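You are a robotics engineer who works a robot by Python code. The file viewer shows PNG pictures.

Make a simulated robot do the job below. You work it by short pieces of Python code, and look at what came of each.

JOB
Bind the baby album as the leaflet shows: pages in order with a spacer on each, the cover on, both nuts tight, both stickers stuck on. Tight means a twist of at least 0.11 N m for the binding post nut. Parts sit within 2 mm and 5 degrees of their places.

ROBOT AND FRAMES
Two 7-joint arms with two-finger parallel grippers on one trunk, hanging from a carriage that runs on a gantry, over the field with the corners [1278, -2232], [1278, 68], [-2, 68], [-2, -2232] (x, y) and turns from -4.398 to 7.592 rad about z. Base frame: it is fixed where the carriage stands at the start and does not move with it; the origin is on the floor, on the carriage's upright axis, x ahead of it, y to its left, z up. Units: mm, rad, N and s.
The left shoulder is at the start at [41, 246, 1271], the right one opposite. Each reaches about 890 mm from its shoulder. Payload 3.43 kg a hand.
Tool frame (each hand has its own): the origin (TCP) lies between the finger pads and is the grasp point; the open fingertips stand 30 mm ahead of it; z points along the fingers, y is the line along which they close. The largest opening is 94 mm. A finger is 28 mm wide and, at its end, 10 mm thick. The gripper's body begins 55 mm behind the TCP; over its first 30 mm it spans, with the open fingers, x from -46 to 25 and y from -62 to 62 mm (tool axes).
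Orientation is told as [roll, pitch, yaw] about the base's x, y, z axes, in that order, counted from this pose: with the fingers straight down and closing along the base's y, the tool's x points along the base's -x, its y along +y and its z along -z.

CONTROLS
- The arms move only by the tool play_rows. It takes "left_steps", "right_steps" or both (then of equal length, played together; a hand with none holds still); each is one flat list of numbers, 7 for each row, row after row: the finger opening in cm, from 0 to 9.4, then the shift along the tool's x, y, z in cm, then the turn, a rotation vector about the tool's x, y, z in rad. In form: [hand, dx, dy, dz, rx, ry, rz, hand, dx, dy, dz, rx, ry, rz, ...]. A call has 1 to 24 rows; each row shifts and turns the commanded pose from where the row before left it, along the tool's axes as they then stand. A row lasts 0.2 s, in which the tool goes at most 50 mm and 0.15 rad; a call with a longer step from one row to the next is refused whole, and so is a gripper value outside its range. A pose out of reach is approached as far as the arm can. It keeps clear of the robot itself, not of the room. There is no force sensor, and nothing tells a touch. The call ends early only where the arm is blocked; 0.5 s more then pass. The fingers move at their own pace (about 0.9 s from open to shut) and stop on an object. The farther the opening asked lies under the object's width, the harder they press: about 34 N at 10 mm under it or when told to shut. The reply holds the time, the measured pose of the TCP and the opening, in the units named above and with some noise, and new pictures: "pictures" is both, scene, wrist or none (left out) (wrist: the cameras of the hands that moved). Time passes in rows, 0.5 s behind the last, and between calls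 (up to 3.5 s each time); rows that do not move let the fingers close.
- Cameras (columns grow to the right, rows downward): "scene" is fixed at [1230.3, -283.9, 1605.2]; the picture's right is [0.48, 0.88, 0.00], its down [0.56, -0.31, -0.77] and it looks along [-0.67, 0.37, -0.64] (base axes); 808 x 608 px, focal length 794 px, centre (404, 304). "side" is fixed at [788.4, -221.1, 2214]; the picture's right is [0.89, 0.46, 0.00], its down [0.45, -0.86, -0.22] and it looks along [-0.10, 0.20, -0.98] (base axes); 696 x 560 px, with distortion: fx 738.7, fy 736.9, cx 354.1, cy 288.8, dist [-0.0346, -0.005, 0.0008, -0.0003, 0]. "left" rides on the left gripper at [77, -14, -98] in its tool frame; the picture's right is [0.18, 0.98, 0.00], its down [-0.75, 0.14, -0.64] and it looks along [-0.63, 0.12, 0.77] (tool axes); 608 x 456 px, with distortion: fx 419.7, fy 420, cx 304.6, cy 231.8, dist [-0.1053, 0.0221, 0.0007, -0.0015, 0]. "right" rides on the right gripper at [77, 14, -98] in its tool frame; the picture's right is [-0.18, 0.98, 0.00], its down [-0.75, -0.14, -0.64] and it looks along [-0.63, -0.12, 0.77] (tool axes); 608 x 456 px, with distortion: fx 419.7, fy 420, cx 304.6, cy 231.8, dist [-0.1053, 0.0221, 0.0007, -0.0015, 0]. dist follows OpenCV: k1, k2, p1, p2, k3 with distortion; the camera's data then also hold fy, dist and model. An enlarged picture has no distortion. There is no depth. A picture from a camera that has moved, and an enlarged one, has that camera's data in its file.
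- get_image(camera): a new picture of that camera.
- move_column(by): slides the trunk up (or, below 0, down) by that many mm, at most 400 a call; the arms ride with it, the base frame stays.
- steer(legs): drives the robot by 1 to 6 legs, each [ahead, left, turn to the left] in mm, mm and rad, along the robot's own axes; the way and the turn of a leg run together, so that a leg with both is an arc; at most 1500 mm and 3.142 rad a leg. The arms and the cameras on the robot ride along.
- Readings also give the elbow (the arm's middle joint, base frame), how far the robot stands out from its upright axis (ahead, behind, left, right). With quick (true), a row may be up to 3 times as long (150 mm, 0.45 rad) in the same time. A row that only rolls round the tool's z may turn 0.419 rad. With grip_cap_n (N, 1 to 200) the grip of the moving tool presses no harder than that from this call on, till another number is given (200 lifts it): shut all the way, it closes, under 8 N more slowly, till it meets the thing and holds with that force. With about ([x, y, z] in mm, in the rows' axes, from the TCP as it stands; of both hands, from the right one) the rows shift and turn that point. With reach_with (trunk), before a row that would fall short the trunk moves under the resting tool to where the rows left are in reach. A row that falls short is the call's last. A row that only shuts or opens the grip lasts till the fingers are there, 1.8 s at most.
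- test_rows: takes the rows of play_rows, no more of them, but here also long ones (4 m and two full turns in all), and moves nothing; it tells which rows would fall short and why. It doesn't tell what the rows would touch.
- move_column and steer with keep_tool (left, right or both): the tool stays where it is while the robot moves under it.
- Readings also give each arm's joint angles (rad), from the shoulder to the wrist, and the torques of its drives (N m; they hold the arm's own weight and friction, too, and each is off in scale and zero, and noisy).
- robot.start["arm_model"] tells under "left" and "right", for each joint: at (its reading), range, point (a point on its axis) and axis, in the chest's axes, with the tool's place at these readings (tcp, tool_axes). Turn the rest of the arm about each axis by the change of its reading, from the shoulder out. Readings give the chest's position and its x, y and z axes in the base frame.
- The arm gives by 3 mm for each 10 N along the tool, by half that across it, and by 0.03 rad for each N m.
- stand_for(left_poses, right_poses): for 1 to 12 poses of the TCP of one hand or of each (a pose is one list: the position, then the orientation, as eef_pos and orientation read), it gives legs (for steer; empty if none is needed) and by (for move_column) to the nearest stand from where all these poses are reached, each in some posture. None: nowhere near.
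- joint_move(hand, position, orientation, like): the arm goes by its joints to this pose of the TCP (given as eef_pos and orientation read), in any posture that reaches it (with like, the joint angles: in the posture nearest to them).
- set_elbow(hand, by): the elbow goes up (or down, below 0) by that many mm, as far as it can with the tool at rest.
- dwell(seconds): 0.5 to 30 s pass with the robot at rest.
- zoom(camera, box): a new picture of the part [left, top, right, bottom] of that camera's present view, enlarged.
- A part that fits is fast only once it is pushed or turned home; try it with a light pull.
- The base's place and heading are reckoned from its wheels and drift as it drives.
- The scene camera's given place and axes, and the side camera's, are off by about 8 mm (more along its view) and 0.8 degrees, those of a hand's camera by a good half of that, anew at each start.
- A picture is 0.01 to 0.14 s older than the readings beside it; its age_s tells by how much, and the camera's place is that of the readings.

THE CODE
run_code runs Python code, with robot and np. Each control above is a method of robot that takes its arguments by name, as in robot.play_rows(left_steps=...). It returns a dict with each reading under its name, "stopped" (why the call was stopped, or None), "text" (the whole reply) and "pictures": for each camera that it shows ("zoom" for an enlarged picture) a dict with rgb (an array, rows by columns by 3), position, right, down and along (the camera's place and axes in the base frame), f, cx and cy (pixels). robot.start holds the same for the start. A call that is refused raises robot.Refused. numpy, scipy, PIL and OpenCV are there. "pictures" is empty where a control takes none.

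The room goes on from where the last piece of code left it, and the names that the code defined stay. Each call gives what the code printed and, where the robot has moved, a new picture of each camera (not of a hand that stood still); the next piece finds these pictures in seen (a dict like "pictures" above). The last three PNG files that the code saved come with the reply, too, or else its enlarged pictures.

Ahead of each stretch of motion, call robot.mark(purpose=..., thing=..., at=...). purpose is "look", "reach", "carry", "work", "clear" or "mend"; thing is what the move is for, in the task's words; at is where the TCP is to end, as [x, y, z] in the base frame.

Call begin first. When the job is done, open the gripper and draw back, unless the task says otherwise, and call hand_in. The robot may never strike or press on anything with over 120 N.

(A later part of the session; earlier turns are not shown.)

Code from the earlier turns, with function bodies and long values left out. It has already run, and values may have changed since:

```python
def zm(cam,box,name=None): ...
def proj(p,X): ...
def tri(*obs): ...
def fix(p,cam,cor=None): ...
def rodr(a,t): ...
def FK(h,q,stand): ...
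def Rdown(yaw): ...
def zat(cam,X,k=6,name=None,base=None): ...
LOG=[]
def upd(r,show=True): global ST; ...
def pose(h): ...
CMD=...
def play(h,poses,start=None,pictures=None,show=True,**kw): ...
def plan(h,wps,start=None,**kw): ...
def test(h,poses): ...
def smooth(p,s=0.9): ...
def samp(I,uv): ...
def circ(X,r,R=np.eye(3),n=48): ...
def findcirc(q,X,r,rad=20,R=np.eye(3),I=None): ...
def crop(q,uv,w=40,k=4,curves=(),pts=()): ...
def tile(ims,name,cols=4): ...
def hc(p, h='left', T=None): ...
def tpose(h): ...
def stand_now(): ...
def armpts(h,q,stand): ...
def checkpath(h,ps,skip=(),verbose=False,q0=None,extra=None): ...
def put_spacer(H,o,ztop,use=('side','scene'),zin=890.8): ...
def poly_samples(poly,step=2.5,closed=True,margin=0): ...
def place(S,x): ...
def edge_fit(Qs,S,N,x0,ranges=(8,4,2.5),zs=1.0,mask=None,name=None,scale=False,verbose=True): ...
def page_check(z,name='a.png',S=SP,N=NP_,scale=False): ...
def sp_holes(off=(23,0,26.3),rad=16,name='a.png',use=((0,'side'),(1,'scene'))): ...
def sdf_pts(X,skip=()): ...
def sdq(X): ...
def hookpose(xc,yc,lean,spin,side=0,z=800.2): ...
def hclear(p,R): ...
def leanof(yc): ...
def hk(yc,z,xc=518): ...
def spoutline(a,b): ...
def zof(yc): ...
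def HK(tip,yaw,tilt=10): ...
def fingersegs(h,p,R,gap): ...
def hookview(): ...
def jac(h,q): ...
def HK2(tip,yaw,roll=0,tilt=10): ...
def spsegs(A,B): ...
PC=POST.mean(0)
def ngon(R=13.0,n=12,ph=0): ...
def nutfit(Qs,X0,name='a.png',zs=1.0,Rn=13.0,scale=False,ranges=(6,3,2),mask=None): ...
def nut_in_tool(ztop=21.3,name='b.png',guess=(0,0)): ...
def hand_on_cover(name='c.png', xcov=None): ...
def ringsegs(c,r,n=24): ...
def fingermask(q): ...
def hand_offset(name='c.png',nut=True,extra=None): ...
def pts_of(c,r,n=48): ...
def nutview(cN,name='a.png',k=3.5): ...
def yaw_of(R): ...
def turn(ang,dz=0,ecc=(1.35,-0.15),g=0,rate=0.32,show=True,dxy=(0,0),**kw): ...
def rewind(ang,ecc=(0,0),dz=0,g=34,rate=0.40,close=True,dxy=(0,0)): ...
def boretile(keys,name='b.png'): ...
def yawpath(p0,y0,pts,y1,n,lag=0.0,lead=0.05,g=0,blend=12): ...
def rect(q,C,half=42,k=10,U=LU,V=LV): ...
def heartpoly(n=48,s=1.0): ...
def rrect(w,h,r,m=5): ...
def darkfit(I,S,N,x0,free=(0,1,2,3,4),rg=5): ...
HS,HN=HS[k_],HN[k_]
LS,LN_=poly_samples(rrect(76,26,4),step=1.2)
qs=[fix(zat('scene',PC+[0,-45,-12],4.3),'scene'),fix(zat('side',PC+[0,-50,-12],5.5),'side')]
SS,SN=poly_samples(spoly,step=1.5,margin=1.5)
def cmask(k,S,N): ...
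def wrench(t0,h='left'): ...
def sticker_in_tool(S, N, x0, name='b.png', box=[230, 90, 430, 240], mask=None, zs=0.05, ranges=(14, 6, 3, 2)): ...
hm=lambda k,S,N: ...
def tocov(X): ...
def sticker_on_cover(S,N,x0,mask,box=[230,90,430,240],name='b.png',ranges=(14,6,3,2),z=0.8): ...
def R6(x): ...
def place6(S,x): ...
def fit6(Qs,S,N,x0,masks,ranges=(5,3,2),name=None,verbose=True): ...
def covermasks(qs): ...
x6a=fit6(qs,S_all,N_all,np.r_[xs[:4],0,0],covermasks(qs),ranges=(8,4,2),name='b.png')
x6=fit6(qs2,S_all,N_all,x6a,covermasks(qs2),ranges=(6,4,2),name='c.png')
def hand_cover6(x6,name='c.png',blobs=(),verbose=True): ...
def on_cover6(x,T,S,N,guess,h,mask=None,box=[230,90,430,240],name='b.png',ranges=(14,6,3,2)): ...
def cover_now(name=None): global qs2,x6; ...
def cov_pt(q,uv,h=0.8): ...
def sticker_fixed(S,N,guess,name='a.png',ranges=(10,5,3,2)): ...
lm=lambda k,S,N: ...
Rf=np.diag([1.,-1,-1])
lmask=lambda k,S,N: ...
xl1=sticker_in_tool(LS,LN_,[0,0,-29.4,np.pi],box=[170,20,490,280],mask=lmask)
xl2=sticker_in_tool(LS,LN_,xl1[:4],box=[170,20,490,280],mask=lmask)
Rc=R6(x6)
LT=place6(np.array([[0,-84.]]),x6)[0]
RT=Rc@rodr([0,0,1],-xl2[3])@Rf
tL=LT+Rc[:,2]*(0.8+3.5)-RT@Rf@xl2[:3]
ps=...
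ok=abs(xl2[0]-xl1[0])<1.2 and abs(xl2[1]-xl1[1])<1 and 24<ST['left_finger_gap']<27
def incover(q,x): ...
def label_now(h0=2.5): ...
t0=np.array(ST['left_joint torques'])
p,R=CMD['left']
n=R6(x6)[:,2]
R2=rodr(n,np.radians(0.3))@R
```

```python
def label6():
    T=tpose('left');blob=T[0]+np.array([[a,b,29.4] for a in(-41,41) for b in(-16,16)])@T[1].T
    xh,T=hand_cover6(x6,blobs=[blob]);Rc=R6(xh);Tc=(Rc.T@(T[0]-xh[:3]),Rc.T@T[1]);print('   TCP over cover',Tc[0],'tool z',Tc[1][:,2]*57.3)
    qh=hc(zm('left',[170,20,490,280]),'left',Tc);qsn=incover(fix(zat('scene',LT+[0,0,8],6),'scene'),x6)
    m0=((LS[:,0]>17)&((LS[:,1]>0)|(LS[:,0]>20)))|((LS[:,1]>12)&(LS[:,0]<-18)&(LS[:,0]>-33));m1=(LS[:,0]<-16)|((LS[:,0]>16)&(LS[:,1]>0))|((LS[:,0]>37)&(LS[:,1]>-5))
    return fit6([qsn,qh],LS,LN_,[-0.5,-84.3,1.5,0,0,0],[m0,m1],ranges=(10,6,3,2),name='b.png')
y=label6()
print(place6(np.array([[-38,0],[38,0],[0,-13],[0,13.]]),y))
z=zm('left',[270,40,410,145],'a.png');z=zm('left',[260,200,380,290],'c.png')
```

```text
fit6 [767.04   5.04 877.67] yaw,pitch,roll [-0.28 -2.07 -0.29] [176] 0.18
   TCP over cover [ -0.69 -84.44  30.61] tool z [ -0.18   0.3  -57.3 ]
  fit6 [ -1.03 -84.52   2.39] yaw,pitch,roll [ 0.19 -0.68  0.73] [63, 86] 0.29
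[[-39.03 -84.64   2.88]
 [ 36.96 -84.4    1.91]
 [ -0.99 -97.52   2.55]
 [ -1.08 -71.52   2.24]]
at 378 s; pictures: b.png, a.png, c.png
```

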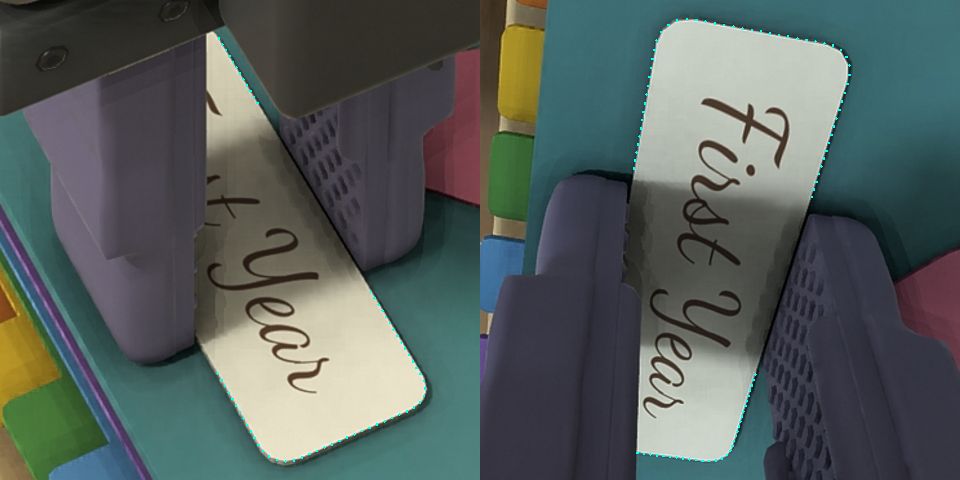

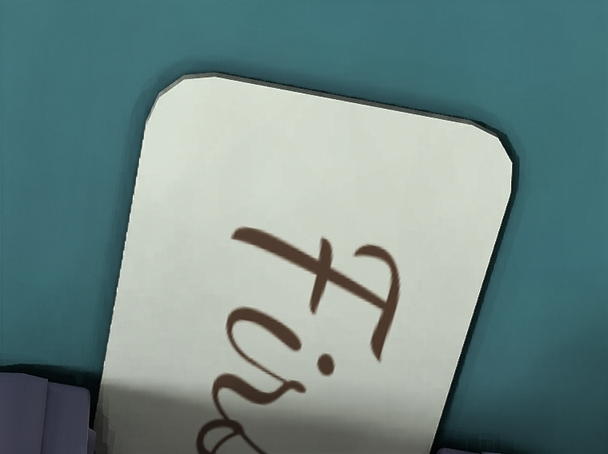

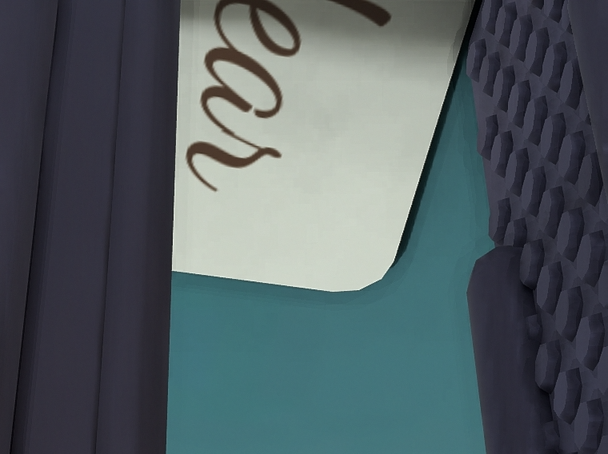

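```python
def label_vs_marks(h=0.85):
    q=incover(fix(zat('scene',LT+[10,10,0],5),'scene'),x6)
    yl=edge_fit([q],LS,LN_,[-1,-84.2,h,0],ranges=(8,4,2),zs=0.001,mask=lambda k,S,N:((S[:,0]>17)&((S[:,1]>0)|(S[:,0]>20))),name='a.png')
    yh=edge_fit([q],HS,HN,[0,-44.1,0.8,0],ranges=(6,3,2),zs=0.001,mask=lambda k,S,N:(S[:,1]>1)&(S[:,0]>-6))
    I=smooth(q,0.8)
    for nm,ys,x0 in (('right',np.arange(-104,-60,2.),67),('left',np.arange(-108,-102,1.),-67)):
        o=[]
        for yy in ys:
            xx=x0+np.arange(-2.5,2.5,0.05);a=samp(I,proj(q,np.c_[xx+0.2,xx*0+yy,xx*0]));b=samp(I,proj(q,np.c_[xx-0.2,xx*0+yy,xx*0]));g=np.linalg.norm(a-b,axis=-1)
            if nm=='right': g[xx>68.2]=0
            o.append(xx[g.argmax()])
        print(nm,np.median(o).round(2),np.std(o).round(2))
label_vs_marks()
print('hand')
T=tpose('left');xh,T=hand_cover6(x6,blobs=[T[0]+np.array([[a,b,29.4] for a in(-41,41) for b in(-16,16)])@T[1].T]);Rc=R6(xh);Tc=(Rc.T@(T[0]-xh[:3]),Rc.T@T[1])
qh=hc(zm('left',[230,30,530,310]),'left',Tc)
edge_fit([qh],LS,LN_,[0,-84.4,0.85,0],ranges=(6,3,2),zs=0.001,mask=lambda k,S,N:(S[:,0]<-16)|((S[:,0]>16)&(S[:,1]>0))|((S[:,0]>37)&(S[:,1]>-5)),name='b.png')
edge_fit([qh],HS,HN,[0,-44.14,0.8,0],ranges=(8,4,2),zs=0.001,mask=lambda _,S,N:((S[:,1]>3)&(S[:,0]<9))|((S[:,0]<-8)&(S[:,1]>-4)),name='c.png')
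```

```text
fit [ -1.68 -83.91   0.85] yaw -0.19 scale [1.0, 1.0] n [51] med res 0.25
  fit [ -0.2  -43.96   0.8 ] yaw -0.36 scale [1.0, 1.0] n [30] med res 0.26
right 66.9 0.01
left -67.25 0.87
hand
  fit6 [767.05   5.05 877.68] yaw,pitch,roll [-0.28 -2.07 -0.29] [176] 0.11
  fit [ -0.4  -84.28   0.85] yaw 0.2 scale [1.0, 1.0] n [86] med res 0.25
  fit [  0.81 -44.16   0.8 ] yaw 0.19 scale [1.0, 1.0] n [39] med res 0.24
at 378 s; pictures: a.png, b.png, c.png
```

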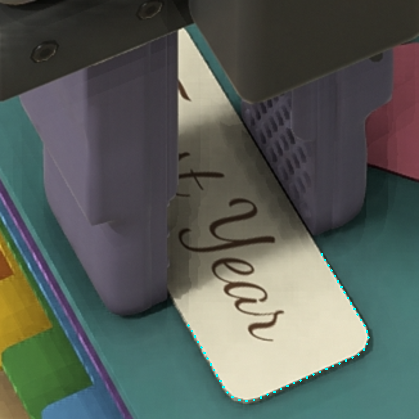

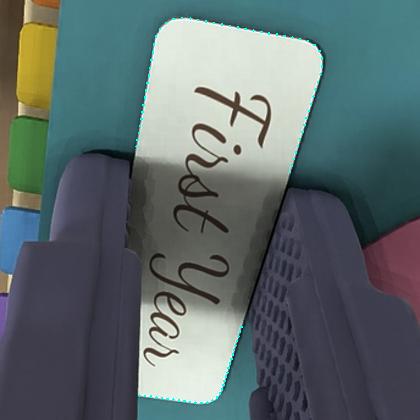

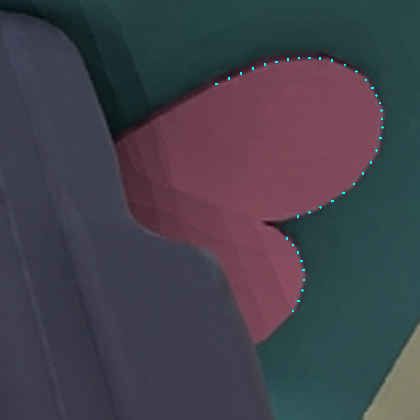

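```python
p,R=CMD['left']
play('left',[(p+d,R,20) for d in ([0.4,0,0.4],[1.0,0,0.4],[1.2,0,0.1],[1.2,0,-0.4])],pictures='none');wrench(t0)
cover_now()
label_vs_marks()
def label_hand():
    T=tpose('left');xh,T=hand_cover6(x6,blobs=[T[0]+np.array([[a,b,29.4] for a in(-41,41) for b in(-16,16)])@T[1].T]);Rc=R6(xh);Tc=(Rc.T@(T[0]-xh[:3]),Rc.T@T[1]);print('TCP',Tc[0])
    qh=hc(zm('left',[230,30,530,310]),'left',Tc)
    edge_fit([qh],LS,LN_,[0,-84.4,0.85,0],ranges=(6,3,2),zs=0.001,mask=lambda k,S,N:(S[:,0]<-16)|((S[:,0]>16)&(S[:,1]>0))|((S[:,0]>37)&(S[:,1]>-5)),name='b.png')
    edge_fit([qh],HS,HN,[0,-44.14,0.8,0],ranges=(8,4,2),zs=0.001,mask=lambda _,S,N:((S[:,1]>3)&(S[:,0]<9))|((S[:,0]<-8)&(S[:,1]>-4)))
label_hand()
```

```text
left t 379.4 rows 4 pos [766.7 -78.1 910.1] err [-0.57 -0.23 -0.32] rot err deg [ 0.04 -0.01 -0.19] gap 25.9 q [1.061, 0.86, -1.599, 1.939, -1.257, -0.438, 2.573] elbow [660.5, 181.5, 1254.2] chest [403.2, -299.0, 1375.2]
   force on hand [ 0.  -1.2  0.2] dtau [ 0.03  0.5  -0.32 -0.36 -0.28 -0.12 -0.03] FK [766.04 -78.13 909.46]
  fit6 [767.37   5.73 877.18] yaw,pitch,roll [-0.55 -1.12 -0.55] [152, 164] 0.25
  fit [ -2.18 -83.7    0.85] yaw -0.23 scale [1.0, 1.0] n [51] med res 0.24
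  fit [ -0.58 -43.93   0.8 ] yaw 0.11 scale [1.0, 1.0] n [30] med res 0.24
right 68.2 0.02
left -68.45 1.19
  fit6 [767.23   5.37 876.86] yaw,pitch,roll [-0.35 -1.97 -0.11] [175] 0.01
TCP [  0.32 -84.45  30.51]
  fit [ -0.74 -84.32   0.85] yaw 0.2 scale [1.0, 1.0] n [86] med res 0.25
  fit [  0.61 -44.15   0.8 ] yaw 0.13 scale [1.0, 1.0] n [39] med res 0.22
at 379 s; pictures: scene, side, a.png, c.png, b.png
```

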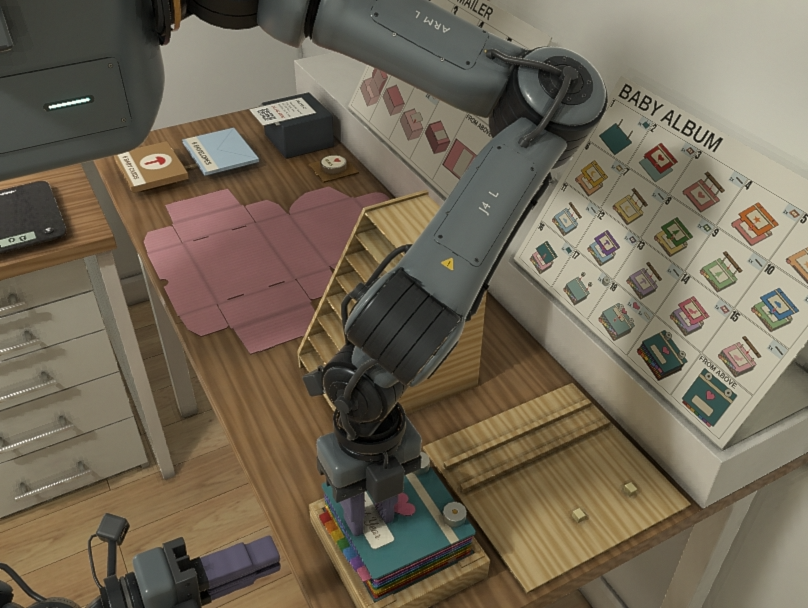

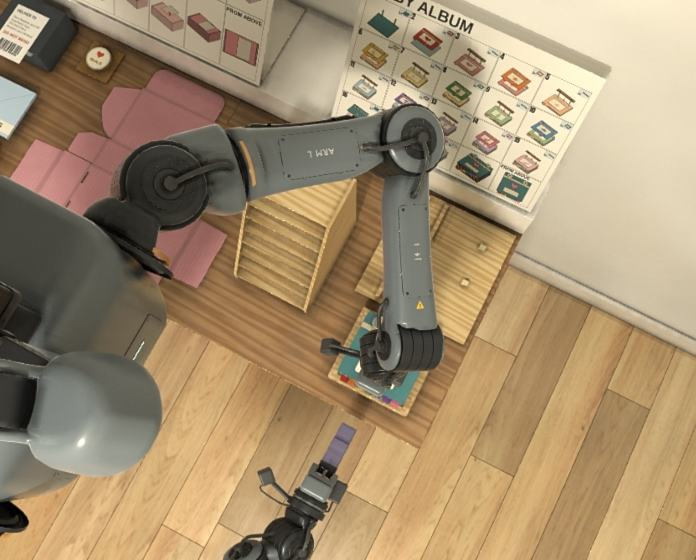

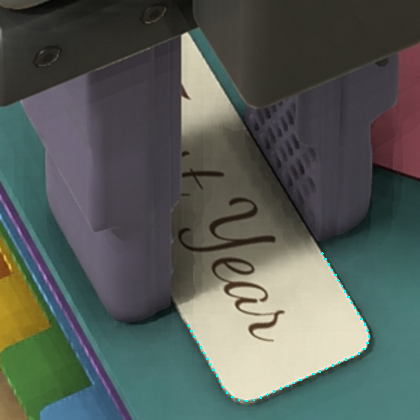

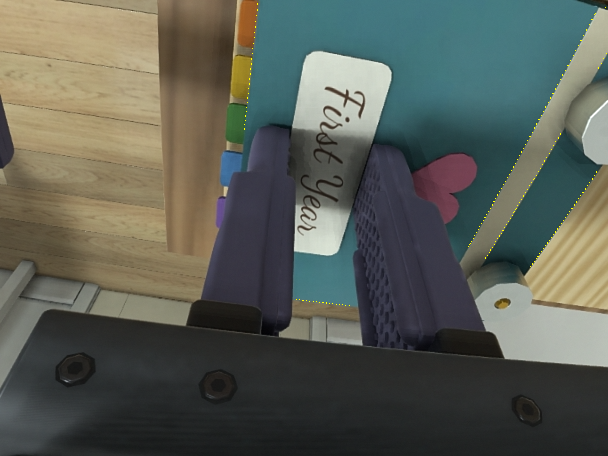

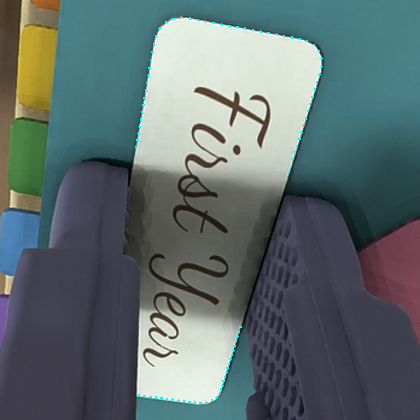

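```python
x6=np.r_[767.23,4.93,877.46,np.radians([-0.44,-1.85,-0.11])]
qd=fix(zat('side',LT+[15,0,0],6,'a.png'),'side');q=incover(qd,x6)
acc=np.mean([np.float32(zat('side',LT+[15,0,0],6)['rgb']) for i in range(4)],0);q['rgb']=acc
I=smooth(q,0.6)
def edge_x(q,I,x0,ys,z,w=2.5):
    o=[]
    for yy in ys:
        xx=x0+np.arange(-w,w,0.05);a=samp(I,proj(q,np.c_[xx+0.2,xx*0+yy,xx*0+z]));b=samp(I,proj(q,np.c_[xx-0.2,xx*0+yy,xx*0+z]));g=np.linalg.norm(a-b,axis=-1);o.append(xx[g.argmax()])
    return np.round(o,2)
print('label r end',edge_x(q,I,37,np.arange(-92,-75,2.),0.85))
print('cover right',edge_x(q,I,67,np.arange(-106,-70,4.),0))
print('cover left',edge_x(q,I,-67,np.arange(-106,-40,6.),0))
print('label F end',edge_x(q,I,-39,np.arange(-92,-75,2.),0.85))
```

```text
label r end [36.85 36.85 36.8  38.4  35.   35.6  37.45 34.5  36.35]
cover right [66.9  66.85 66.9  66.9  66.9  66.9  66.9  66.85 66.85]
cover left [-66.75 -66.85 -66.95 -66.8  -66.85 -65.   -67.8  -66.85 -66.85 -66.9  -66.75]
label F end [-39.2  -39.15 -39.15 -39.15 -39.05 -39.1  -37.   -38.05 -37.1 ]
at 379 s; pictures: a.png
```

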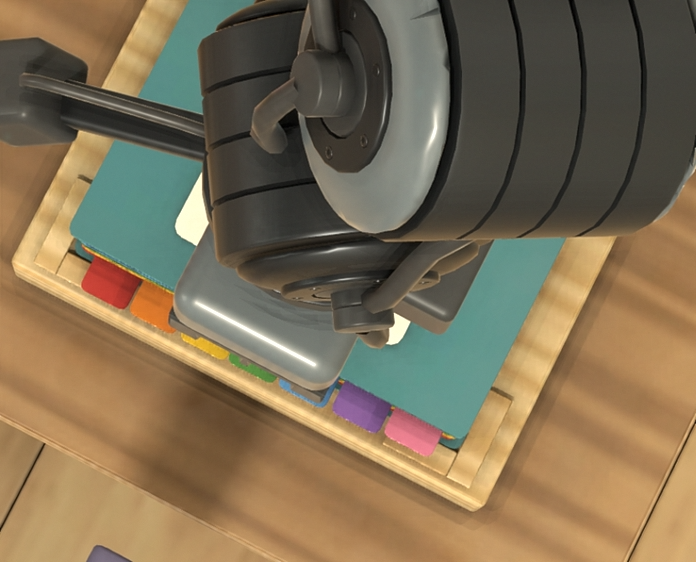

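```python
Pq=[];ims=[]
for s in (-1,1):
    X=place6(np.array([[40.*s,0]]),x6a)[0]+[0.4,0.4,13.2];uv=[findcirc(q_,X,1.95,8)[0] for q_ in qs]
    Y,e=tri((qs[0],uv[0]),(qs[1],uv[1]));Pq.append(Y);print(Y,e)
    for q_,u in zip(qs,uv): ims.append(crop(q_,u,24,3,[proj(q_,circ(Y,1.95,n=12)[0])],[u]))
tile(ims,'a.png');Pq=np.array(Pq);d=Pq[1]-Pq[0];yb=np.arctan2(d[1],d[0]);print('post yaw',np.degrees(yb),'cover yaw',np.degrees(x6a[3]),'dist',np.linalg.norm(d))
Rb=rodr([0,0,1],yb)
for nm,c in (('cover holes',(0,0)),('cover centre',(0,-50)),('heart',(0.03,-44.14)),('label',(-1.18,-84.1))):
    print(nm,(place6(np.array([c],float),x6a)[0]-Pq.mean(0))@Rb)
```

```text
[728.05   6.15 891.28] [0.6, 0.6]
[807.5    5.61 890.92] [0.4, 0.4]
post yaw -0.3891272369479081 cover yaw -0.8458898949060584 dist 79.45594141518387
cover holes [ -0.79  -0.44 -13.64]
cover centre [ -1.19 -50.41 -12.07]
heart [ -1.11 -44.55 -12.26]
label [ -2.64 -84.48 -11.01]
at 379 s; pictures: a.png
```

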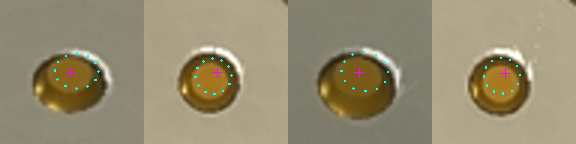

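```python
def bores(Q,x6_,name='a.png'):
    Pq=[];ims=[]
    for s in (-1,1):
        X=place6(np.array([[40.*s,0]]),x6_)[0]+[0.4,0.4,12.2];uv=[findcirc(q_,X,3.25,8)[0] for q_ in Q]
        Y,e=tri((Q[0],uv[0]),(Q[1],uv[1]));Pq.append(Y);print(Y,e)
        for q_,u in zip(Q,uv): ims.append(crop(q_,u,24,4,[proj(q_,circ(Y,3.25,n=16)[0])],[u]))
    tile(ims,name);return np.array(Pq)
Pq=bores(qs,x6a);d=Pq[1]-Pq[0];yb=np.arctan2(d[1],d[0]);print('post yaw',np.degrees(yb),'cover yaw',np.degrees(x6a[3]),'dist',np.linalg.norm(d))
Rb=rodr([0,0,1],yb)
for nm,c in (('cover holes',(0,0)),('cover centre',(0,-50)),('heart',(0.03,-44.14)),('label',(-1.18,-84.1))):
    print(nm,(place6(np.array([c],float),x6a)[0]-Pq.mean(0))@Rb)
```

```text
[727.82   5.55 889.74] [0.0, 0.0]
[807.68   4.71 889.82] [0.0, 0.0]
post yaw -0.5992354365542312 cover yaw -0.8458898949060584 dist 79.86443866000347
cover holes [ -0.77   0.31 -12.32]
cover centre [ -0.99 -49.66 -10.75]
heart [ -0.93 -43.81 -10.94]
label [ -2.32 -83.74  -9.69]
at 379 s; pictures: a.png
```

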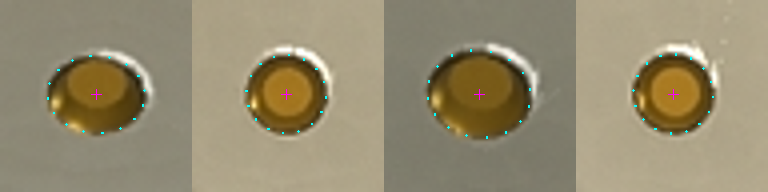

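```python
p,R=CMD['left'];up=p+[-1.0,0.5,7]
robot.mark(purpose='work',thing='label sticker',at=[766,-78,909])
play('left',[(p,R,29.5),(p+[0,0,1.5],R,29.5),(p+[0,0,4],R,29.5),(up,R,29.5),(up,R,0)],pictures='none',grip_cap_n=20)
t0=np.array(ST['left_joint torques']);print('FK',FK('left',np.array(ST['left_joint angles']),stand_now())[0])
def label_side(name=None):
    q=incover(fix(zat('side',LT+[15,0,0],6,name),'side'),x6);I=smooth(q,0.6)
    r_=np.median(edge_x(q,I,37,np.arange(-92,-87,1.),0.85));f_=np.median(edge_x(q,I,-39,np.arange(-92,-83,1.),0.85));cr=np.median(edge_x(q,I,67,np.arange(-106,-70,4.),0));cl=np.median(edge_x(q,I,-67,np.arange(-106,-60,4.),0))
    print('   label ends',f_,r_,'cover',cl,cr,'label x on cover',round((f_+r_-cl-cr)/2,2))
label_side()
p,R=CMD['left'];zc=(pose('left')[0][2]+FK('left',np.array(ST['left_joint angles']),stand_now())[0][2])/2;dz=zc-(880.2+0.8+30)+6.0;print(dz)
play('left',[(p+R[:,2]*dz*u,R,0) for u in (0.2,0.42,0.6,0.76,0.9,1,1,1)],pictures='none');wrench(t0)
q1=fix(zat('scene',LT+[10,0,-5],5,'a.png'),'scene');label_side()
```

```text
left t 381.9 rows 5 pos [767.5 -77.1 917.9] err [1.23 0.27 0.48] rot err deg [-0.07 -0.01 -0.31] gap 0.5 q [1.072, 0.869, -1.592, 1.96, -1.274, -0.431, 2.588] elbow [657.4, 187.4, 1258.1] chest [403.3, -298.9, 1375.2]
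FK [765.68 -77.29 917.31]
   label ends -39.15 36.8 cover -66.85 66.9 label x on cover -1.2
12.605416200701711
left t 383.6 rows 8 pos [765.6 -77.8 910.3] err [-0.69 -0.05  5.48] rot err deg [-0.13  0.1  -0.42] gap 0.5 q [1.056, 0.862, -1.593, 1.943, -1.258, -0.438, 2.573] elbow [657.0, 183.9, 1254.4] chest [403.2, -298.7, 1375.4]
   force on hand [-5.8 -1.3 19.3] dtau [-3.41  0.77 -3.23 -3.92  0.34 -1.23 -0.06] FK [764.86 -78.65 910.09]
   label ends -39.1 36.85 cover -66.8 66.9 label x on cover -1.18
at 384 s; pictures: scene, left, side, a.png
```

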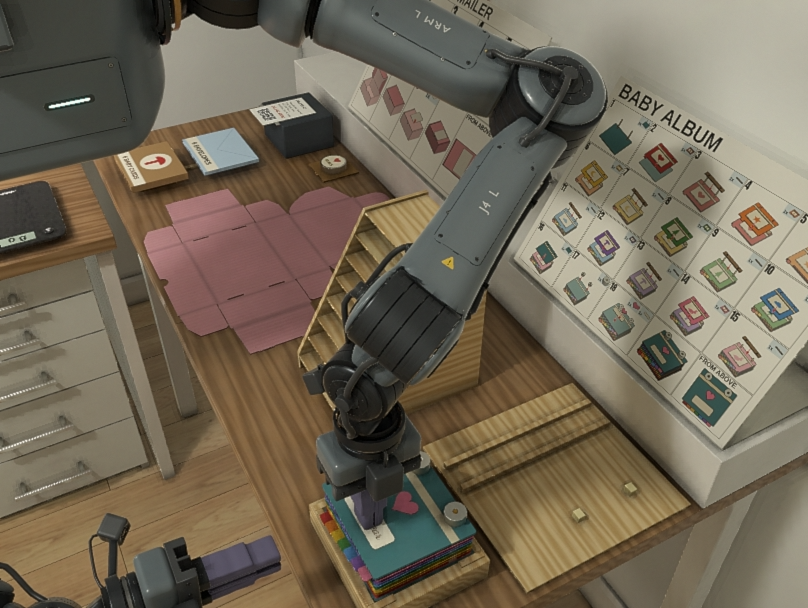

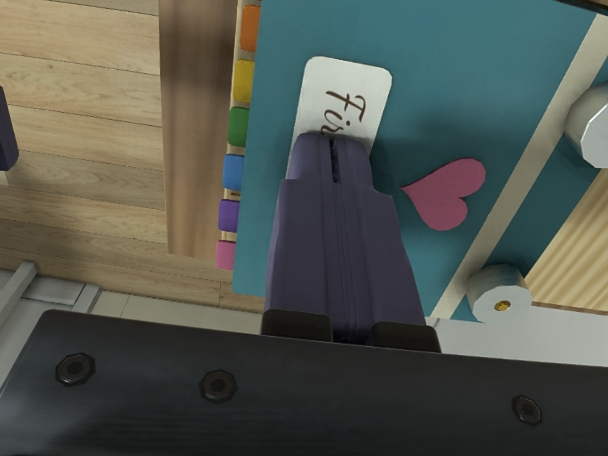

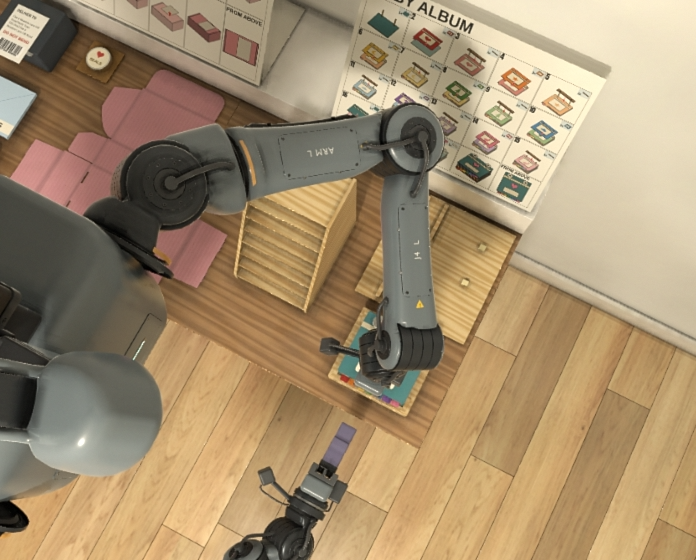

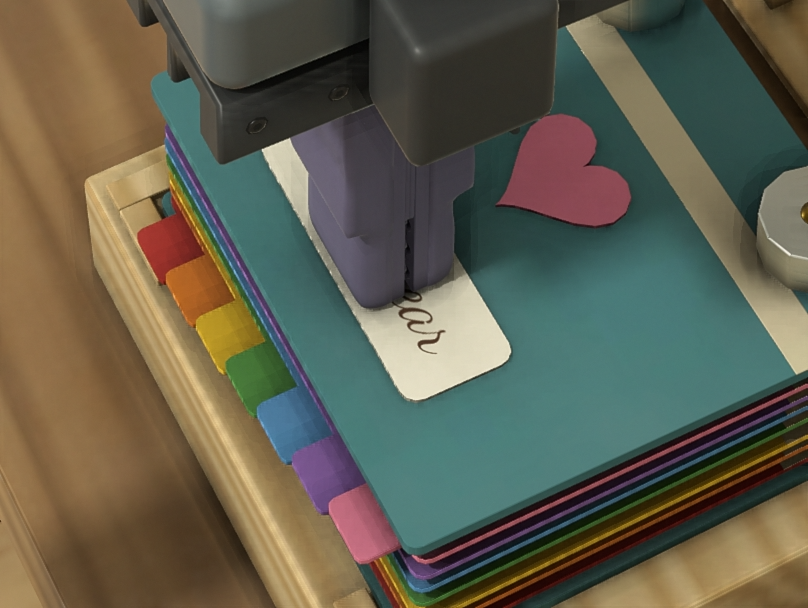

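```python
p,R=CMD['left']
play('left',[(p+d,R,0) for d in ([0,0,2.5],[0,0,4.3],[0.8,0,4.4],[1.6,0,4.4],[2.2,0,4.4],[2.2,0,5.4],[2.2,0,6.6],[2.2,0,8])],pictures='none')
label_side()
p,R=CMD['left'];end=np.array([770,110,985.])
robot.mark(purpose='clear',thing='album',at=[float(x) for x in end])
ps=plan('left',[(p+[0,4,36],R,50,26),(end,Rdown(-0.5),50)],v=42,blend=20)
ps=[(a,b,0 if i<1 else 50) for i,(a,b,g) in enumerate(ps)]
print(test('left',ps));checkpath('left',ps[1:],skip=['table','tray'])
play('left',ps,pictures='none')
cover_now()
print('heart');sticker_fixed(HS,HN,(0,-44),name='c.png')
print('label');sticker_fixed(LS,LN_,(-1,-84),name='c.png')
Q=[fix(zat(c,PC,6),c) for c in ('scene','side')];Pq=bores(Q,x6,'c.png');d=Pq[1]-Pq[0];yb=np.arctan2(d[1],d[0]);Rb=rodr([0,0,1],yb)
print('post yaw',np.degrees(yb),'cover centre vs posts',(place6(np.array([[0,-50.]]),x6)[0]-Pq.mean(0))@Rb)
zat('scene',PC+[0,-55,-35],3.6,'a.png');zat('side',PC+[0,-52,-15],5,'b.png')
zm('right',[100,0,380,210],'c.png')
```

```text
left t 385.5 rows 8 pos [767.3 -77.  911.7] err [-1.19  0.75 -1.12] rot err deg [-0.07 -0.01 -0.31] gap 0.5 q [1.059, 0.862, -1.59, 1.943, -1.264, -0.438, 2.574] elbow [659.3, 181.9, 1254.8] chest [403.3, -298.9, 1375.1]
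   label ends -39.1 36.85 cover -66.8 66.9 label x on cover -1.18
every row is in reach
margin 0.13 q end [ 1.19  1.33 -1.54  1.97 -1.29 -0.21  1.68] {'tips': (26.5, 'album', 0), 'fingers': (55.6, 'nutA', 0), 'body': (101.5, 'nutB', 0), 'flange': (146.9, 'wallR13', 4), 'camera': (84.8, 'wallR13', 3), 'bracket': (107.5, 'wallR13', 4), 'j6': (168.2, 'wallR13', 3), 'j5': (231.1, 'wallR13', 4), 'fore': (187.1, 'wall', 6), 'elbow': (171.3, 'wall', 6)}
left t 387.5 rows 8 pos [771.3 111.  987.7] err [1.3 1.  2.7] rot err deg [-0.03 -0.18  0.06] gap 50.5 q [1.26, 1.337, -1.613, 1.979, -1.278, -0.201, 1.689] elbow [552.2, 268.5, 1337.8] chest [404.7, -298.8, 1373.0]
  fit6 [767.26   6.32 877.49] yaw,pitch,roll [-0.44 -1.73 -0.12] [233, 308] 0.25
heart
  fit [ -0.1  -40.66   0.92] yaw 0.29 scale [1.0, 1.0] n [90, 90] med res 0.25
label
  fit [ -1.11 -84.28   1.27] yaw 0.12 scale [1.0, 1.0] n [164, 164] med res 0.25
[728.12   6.1  889.83] [0.0, 0.0]
[807.88   5.9  889.69] [0.1, 0.1]
post yaw -0.14655624116649368 cover centre vs posts [ -1.   -49.66 -10.76]
at 388 s; pictures: scene, left, side, a.png, b.png, c.png
```

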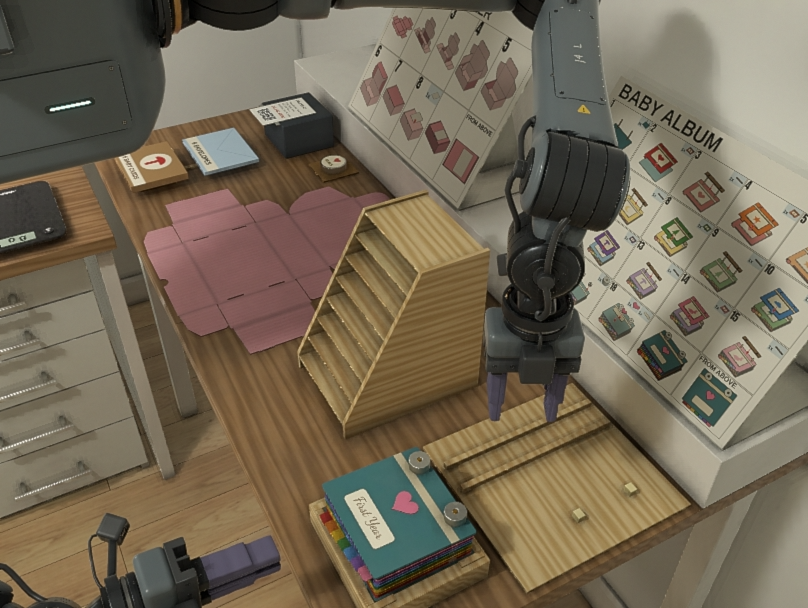

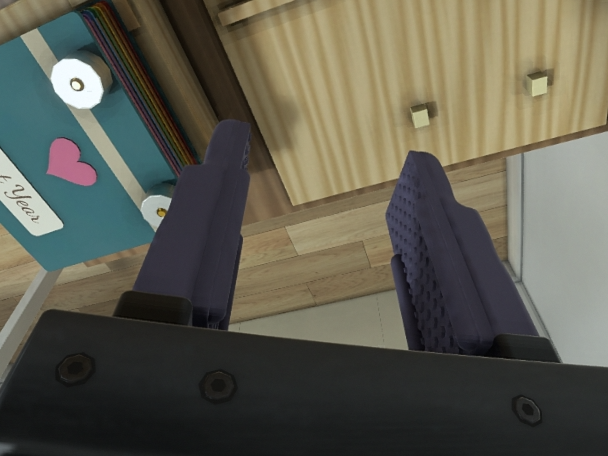

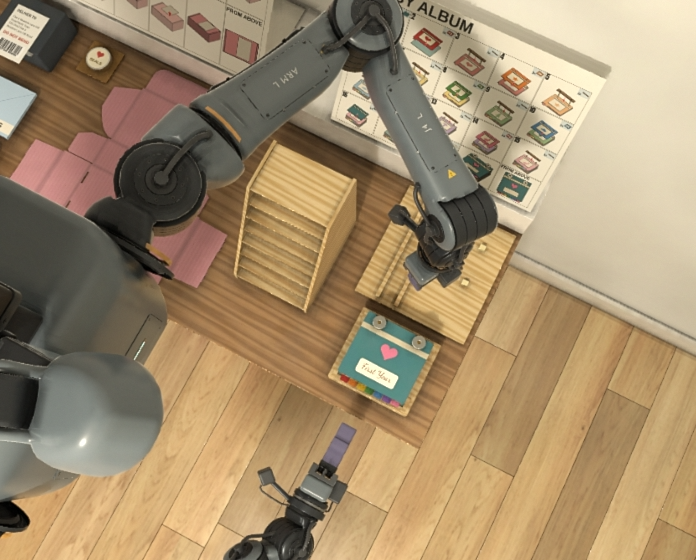

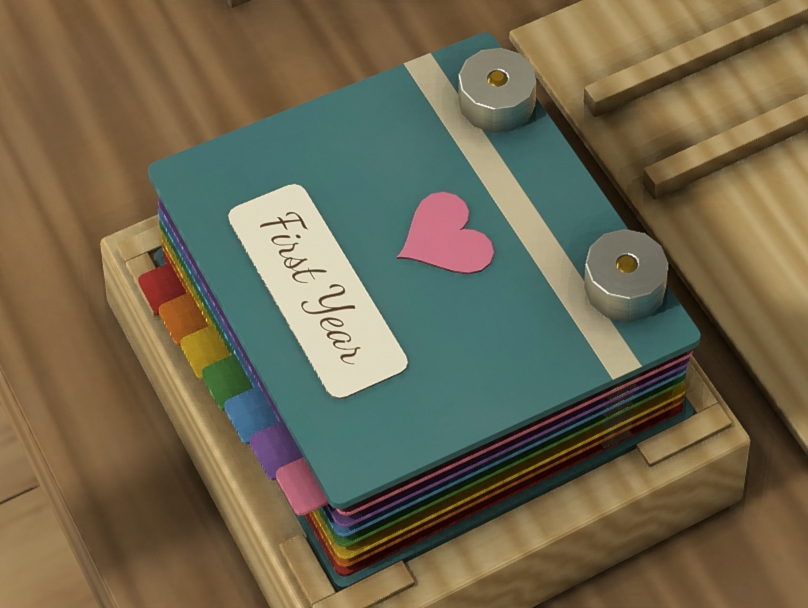

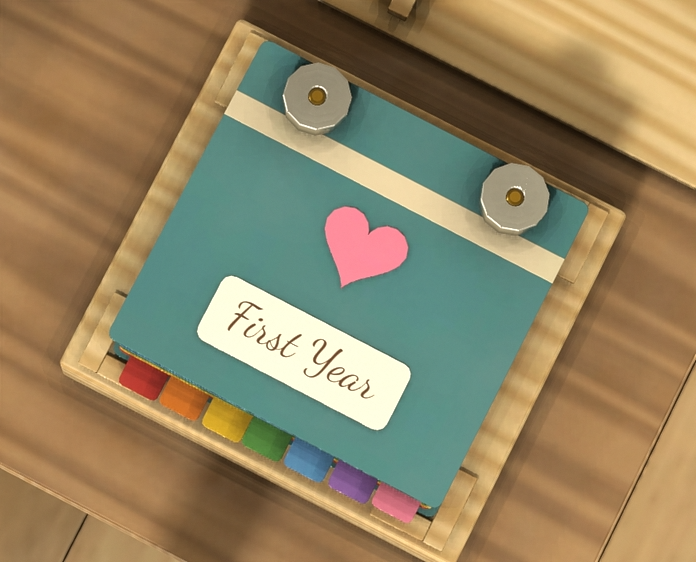

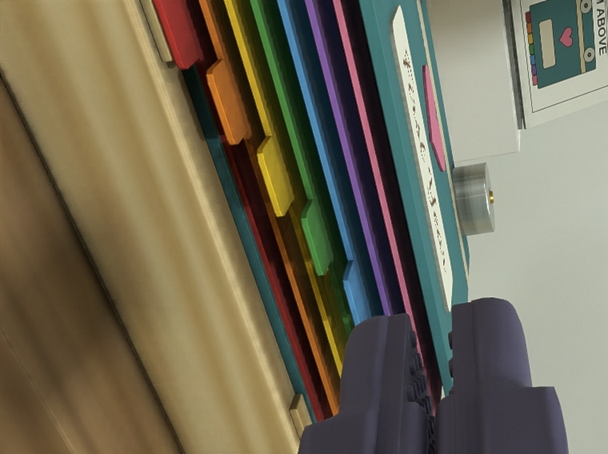

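```python
x6old=np.r_[767.23,4.93,877.46,np.radians([-0.44,-1.76,-0.11])]
q=incover(q1,x6old)
print('at t=384, in the cover frame of t=370:')
edge_fit([q],HS,HN,[0,-42,0.8,0],ranges=(16,8,4,2),zs=0.001,name='a.png')
edge_fit([q],LS,LN_,[-1,-84,0.9,0],ranges=(8,4,2),zs=0.001,mask=lambda k,S,N:(S[:,0]>17))
m=(SS[:,0]>-10)&(SS[:,0]<15);edge_fit([q],SS[m],SN[m],[0,0,0,0],ranges=(10,4,2),zs=0.001)
print([(L['time'],L['left_finger_gap']) for L in LOG[-6:]])
```

```text
at t=384, in the cover frame of t=370:
  fit [ -0.11 -39.29   0.8 ] yaw 0.41 scale [1.0, 1.0] n [90] med res 0.26
  fit [ -1.1  -83.03   0.9 ] yaw 0.23 scale [1.0, 1.0] n [53] med res 0.26
numpy/_core/fromnumeric.py:3860: RuntimeWarning: Mean of empty slice.
  return _methods._mean(a, axis=axis, dtype=dtype,
numpy/_core/_methods.py:144: RuntimeWarning: invalid value encountered in scalar divide
  ret = ret.dtype.type(ret / rcount)
  fit [-116811.49     125.18       0.  ] yaw 1.9 scale [1.0, 1.0] n [0] med res nan
[(378.4, 25.9), (379.4, 25.9), (381.9, 0.5), (383.6, 0.5), (385.5, 0.5), (387.5, 50.5)]
at 388 s; pictures: a.png
```

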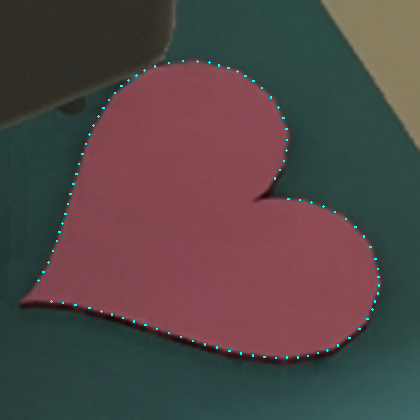

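```python
Rc=R6(x6);RHc=Rc@Rdown(-np.pi/2+np.radians(0.3))
gH2=place6(np.array([[-0.1,-40.66+2.0]]),x6)[0]+Rc[:,2]*30;print(gH2)
robot.mark(purpose='mend',thing='heart sticker',at=[float(x) for x in gH2.round()])
ps=plan('left',[(gH2+[0,22,42],RHc,40),(gH2+[0,0,7],RHc,40,16)],v=40,blend=16)
ps=[(a,b,40) for a,b,g in ps]
print(test('left',ps));checkpath('left',ps,skip=['table','tray'])
play('left',ps,pictures='none');print('FK',FK('left',np.array(ST['left_joint angles']),stand_now())[0])
def marks_blobs(hx):
    return [place6(np.array([[a,b] for a in(-41,40) for b in(-100,-68.)]),x6)]
xh,T=hand_cover6(x6)
yh=on_cover6(xh,T,HS,HN,(0,-40.7,0),0.8,box=[230,70,430,220],ranges=(10,5,3,2))
q1=fix(zat('scene',gH2-[0,0,22],6,'a.png'),'scene')
```

```text
[766.81 -31.41 908.65]
every row is in reach
margin 0.19 q end [ 1.17  0.99 -1.72  1.97 -1.17 -0.37  0.92] {'tips': (5.2, 'album', 12), 'fingers': (27.8, 'nutB', 12), 'body': (78.8, 'nutB', 12), 'flange': (129.6, 'nutB', 12), 'camera': (90.5, 'wallR13', 1), 'bracket': (112.7, 'wallR13', 0), 'j6': (162.0, 'wallR13', 5), 'j5': (212.0, 'wallR13', 12), 'fore': (183.1, 'wallR13', 12), 'elbow': (171.0, 'wall', 0)}
left t 390.6 rows 13 pos [766.6 -30.6 915.8] err [-0.21  0.81  0.15] rot err deg [-0.16  0.05 -0.22] gap 40.3 q [1.192, 0.981, -1.759, 1.965, -1.145, -0.363, 0.916] elbow [642.2, 209.3, 1290.9] chest [403.9, -299.8, 1375.7]
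FK [766.89 -31.4  915.1 ]
  fit6 [767.57   5.22 877.58] yaw,pitch,roll [-0.36 -1.69  0.02] [278] 0.01
   h 0.8 on cover [ -0.05 -40.76] yaw 0.35 | TCP over cover [ -0.65 -37.34  37.06]
at 391 s; pictures: scene, left, side, c.png, b.png, a.png
```

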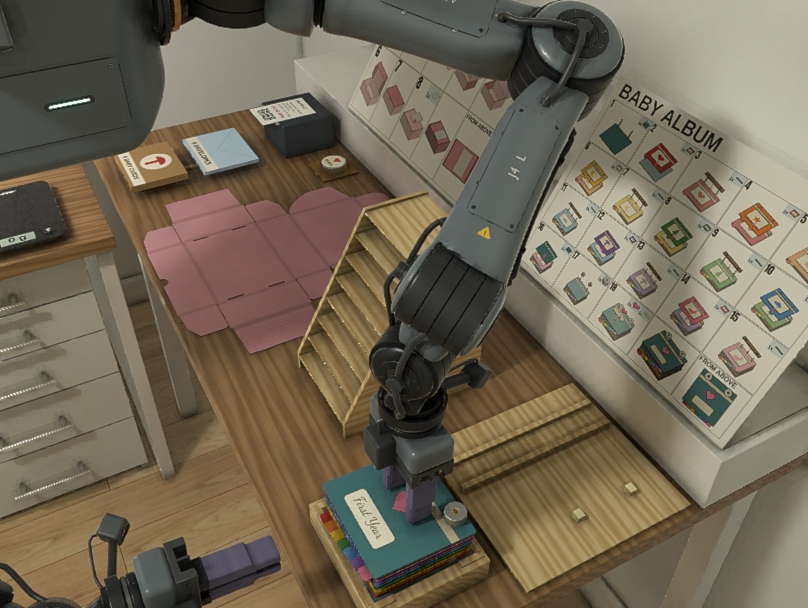

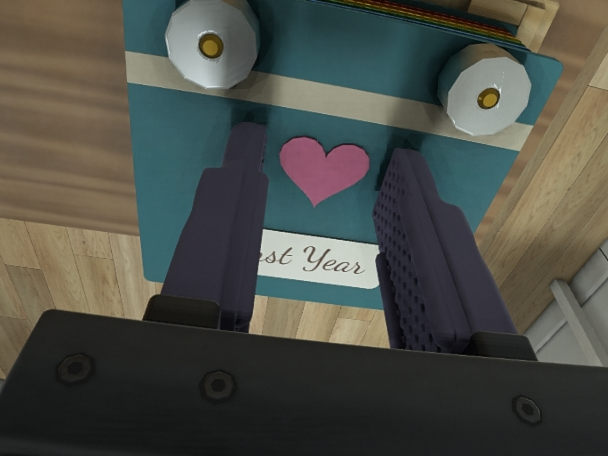

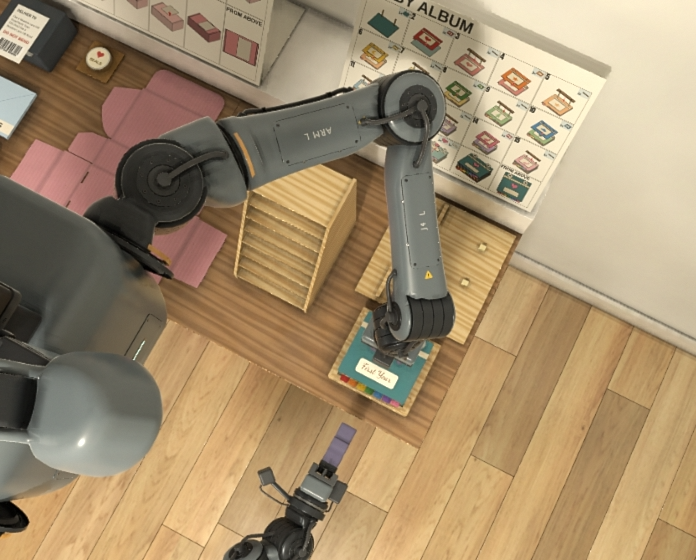

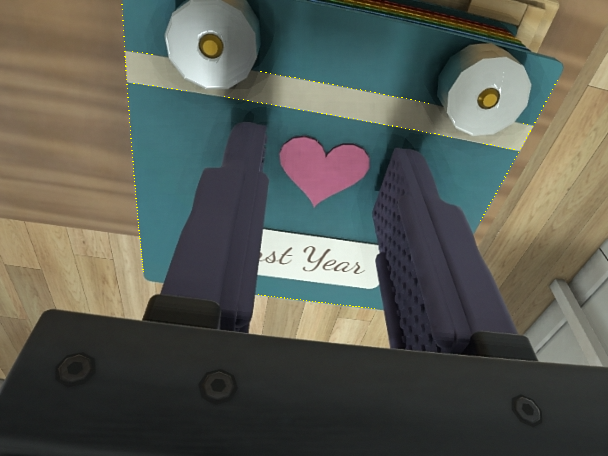

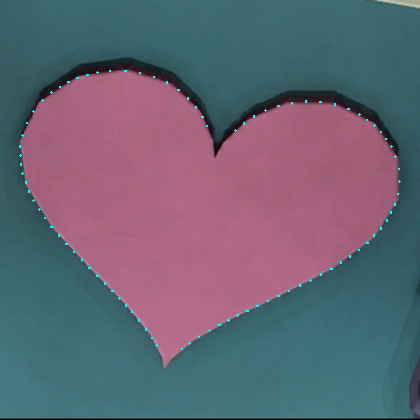

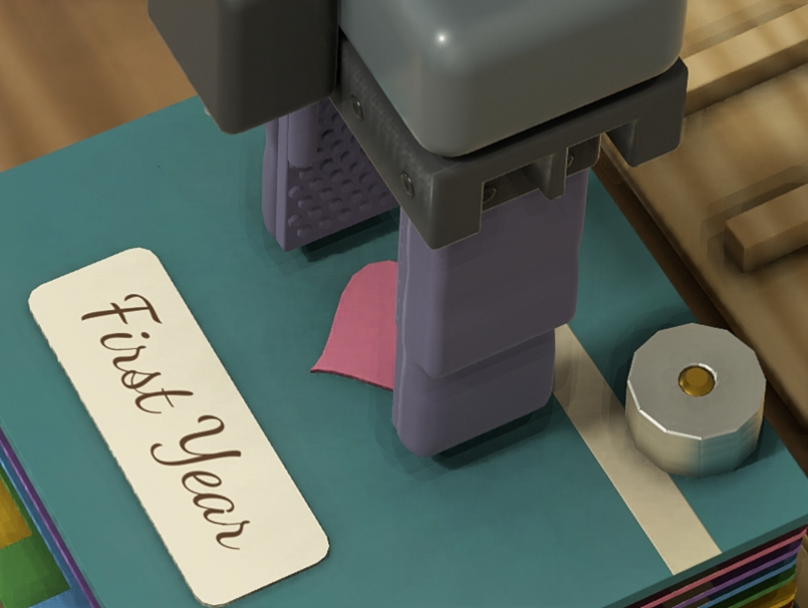

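```python
t0=np.array(ST['left_joint torques']);p,R=CMD['left'];gq=p+Rc@np.array([0.55,-0.8,-8.3])
play('left',[(p+(gq-p)*u,R,40) for u in (0.25,0.55,0.78,0.92,1)],pictures='none');F=wrench(t0)
if F[2]>2.5:
    play('left',[(gq,R,26),(gq,R,26)],pictures='none',grip_cap_n=10);wrench(t0)
xh,T=hand_cover6(x6)
yh=on_cover6(xh,T,HS,HN,(0,-40.7,0),0.8,hm,ranges=(10,5,3,2))
xt0=sticker_in_tool(HS,HN,[-2.3,0,-29.2,-np.pi/2],mask=hm,name='a.png')
```

```text
left t 391.8 rows 5 pos [767.2 -32.6 909.3] err [-0.16 -0.13  1.93] rot err deg [-0.16  0.05 -0.22] gap 40.3 q [1.18, 0.969, -1.761, 1.95, -1.133, -0.37, 0.908] elbow [645.2, 209.4, 1290.4] chest [404.0, -299.7, 1375.8]
   force on hand [-1.4  0.2  7.4] dtau [-1.8  -0.34 -1.3  -0.85  0.15 -0.3   0.12] FK [767.51 -33.74 909.12]
left t 393.2 rows 2 pos [767.6 -33.1 909.3] err [ 0.24 -0.63  1.93] rot err deg [ 0.07  0.34 -0.23] gap 31.2 q [1.18, 0.965, -1.761, 1.946, -1.136, -0.367, 0.909] elbow [644.1, 209.4, 1289.0] chest [404.0, -299.7, 1375.7]
   force on hand [-0.5  0.1  5.1] dtau [-1.35  0.59 -1.32  0.05  0.33 -0.13  0.04] FK [767.64 -34.19 908.53]
  fit6 [767.35   5.22 877.09] yaw,pitch,roll [-0.36 -0.78  0.1 ] [270] 0.02
   h 0.8 on cover [  0.35 -40.78] yaw 0.32 | TCP over cover [  0.32 -38.42  30.73]
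  fit [ -2.1   -0.17 -30.29] yaw -89.68 scale [1.0, 1.0] n [70] med res 0.26
at 393 s; pictures: scene, left, side, c.png, b.png, a.png
```

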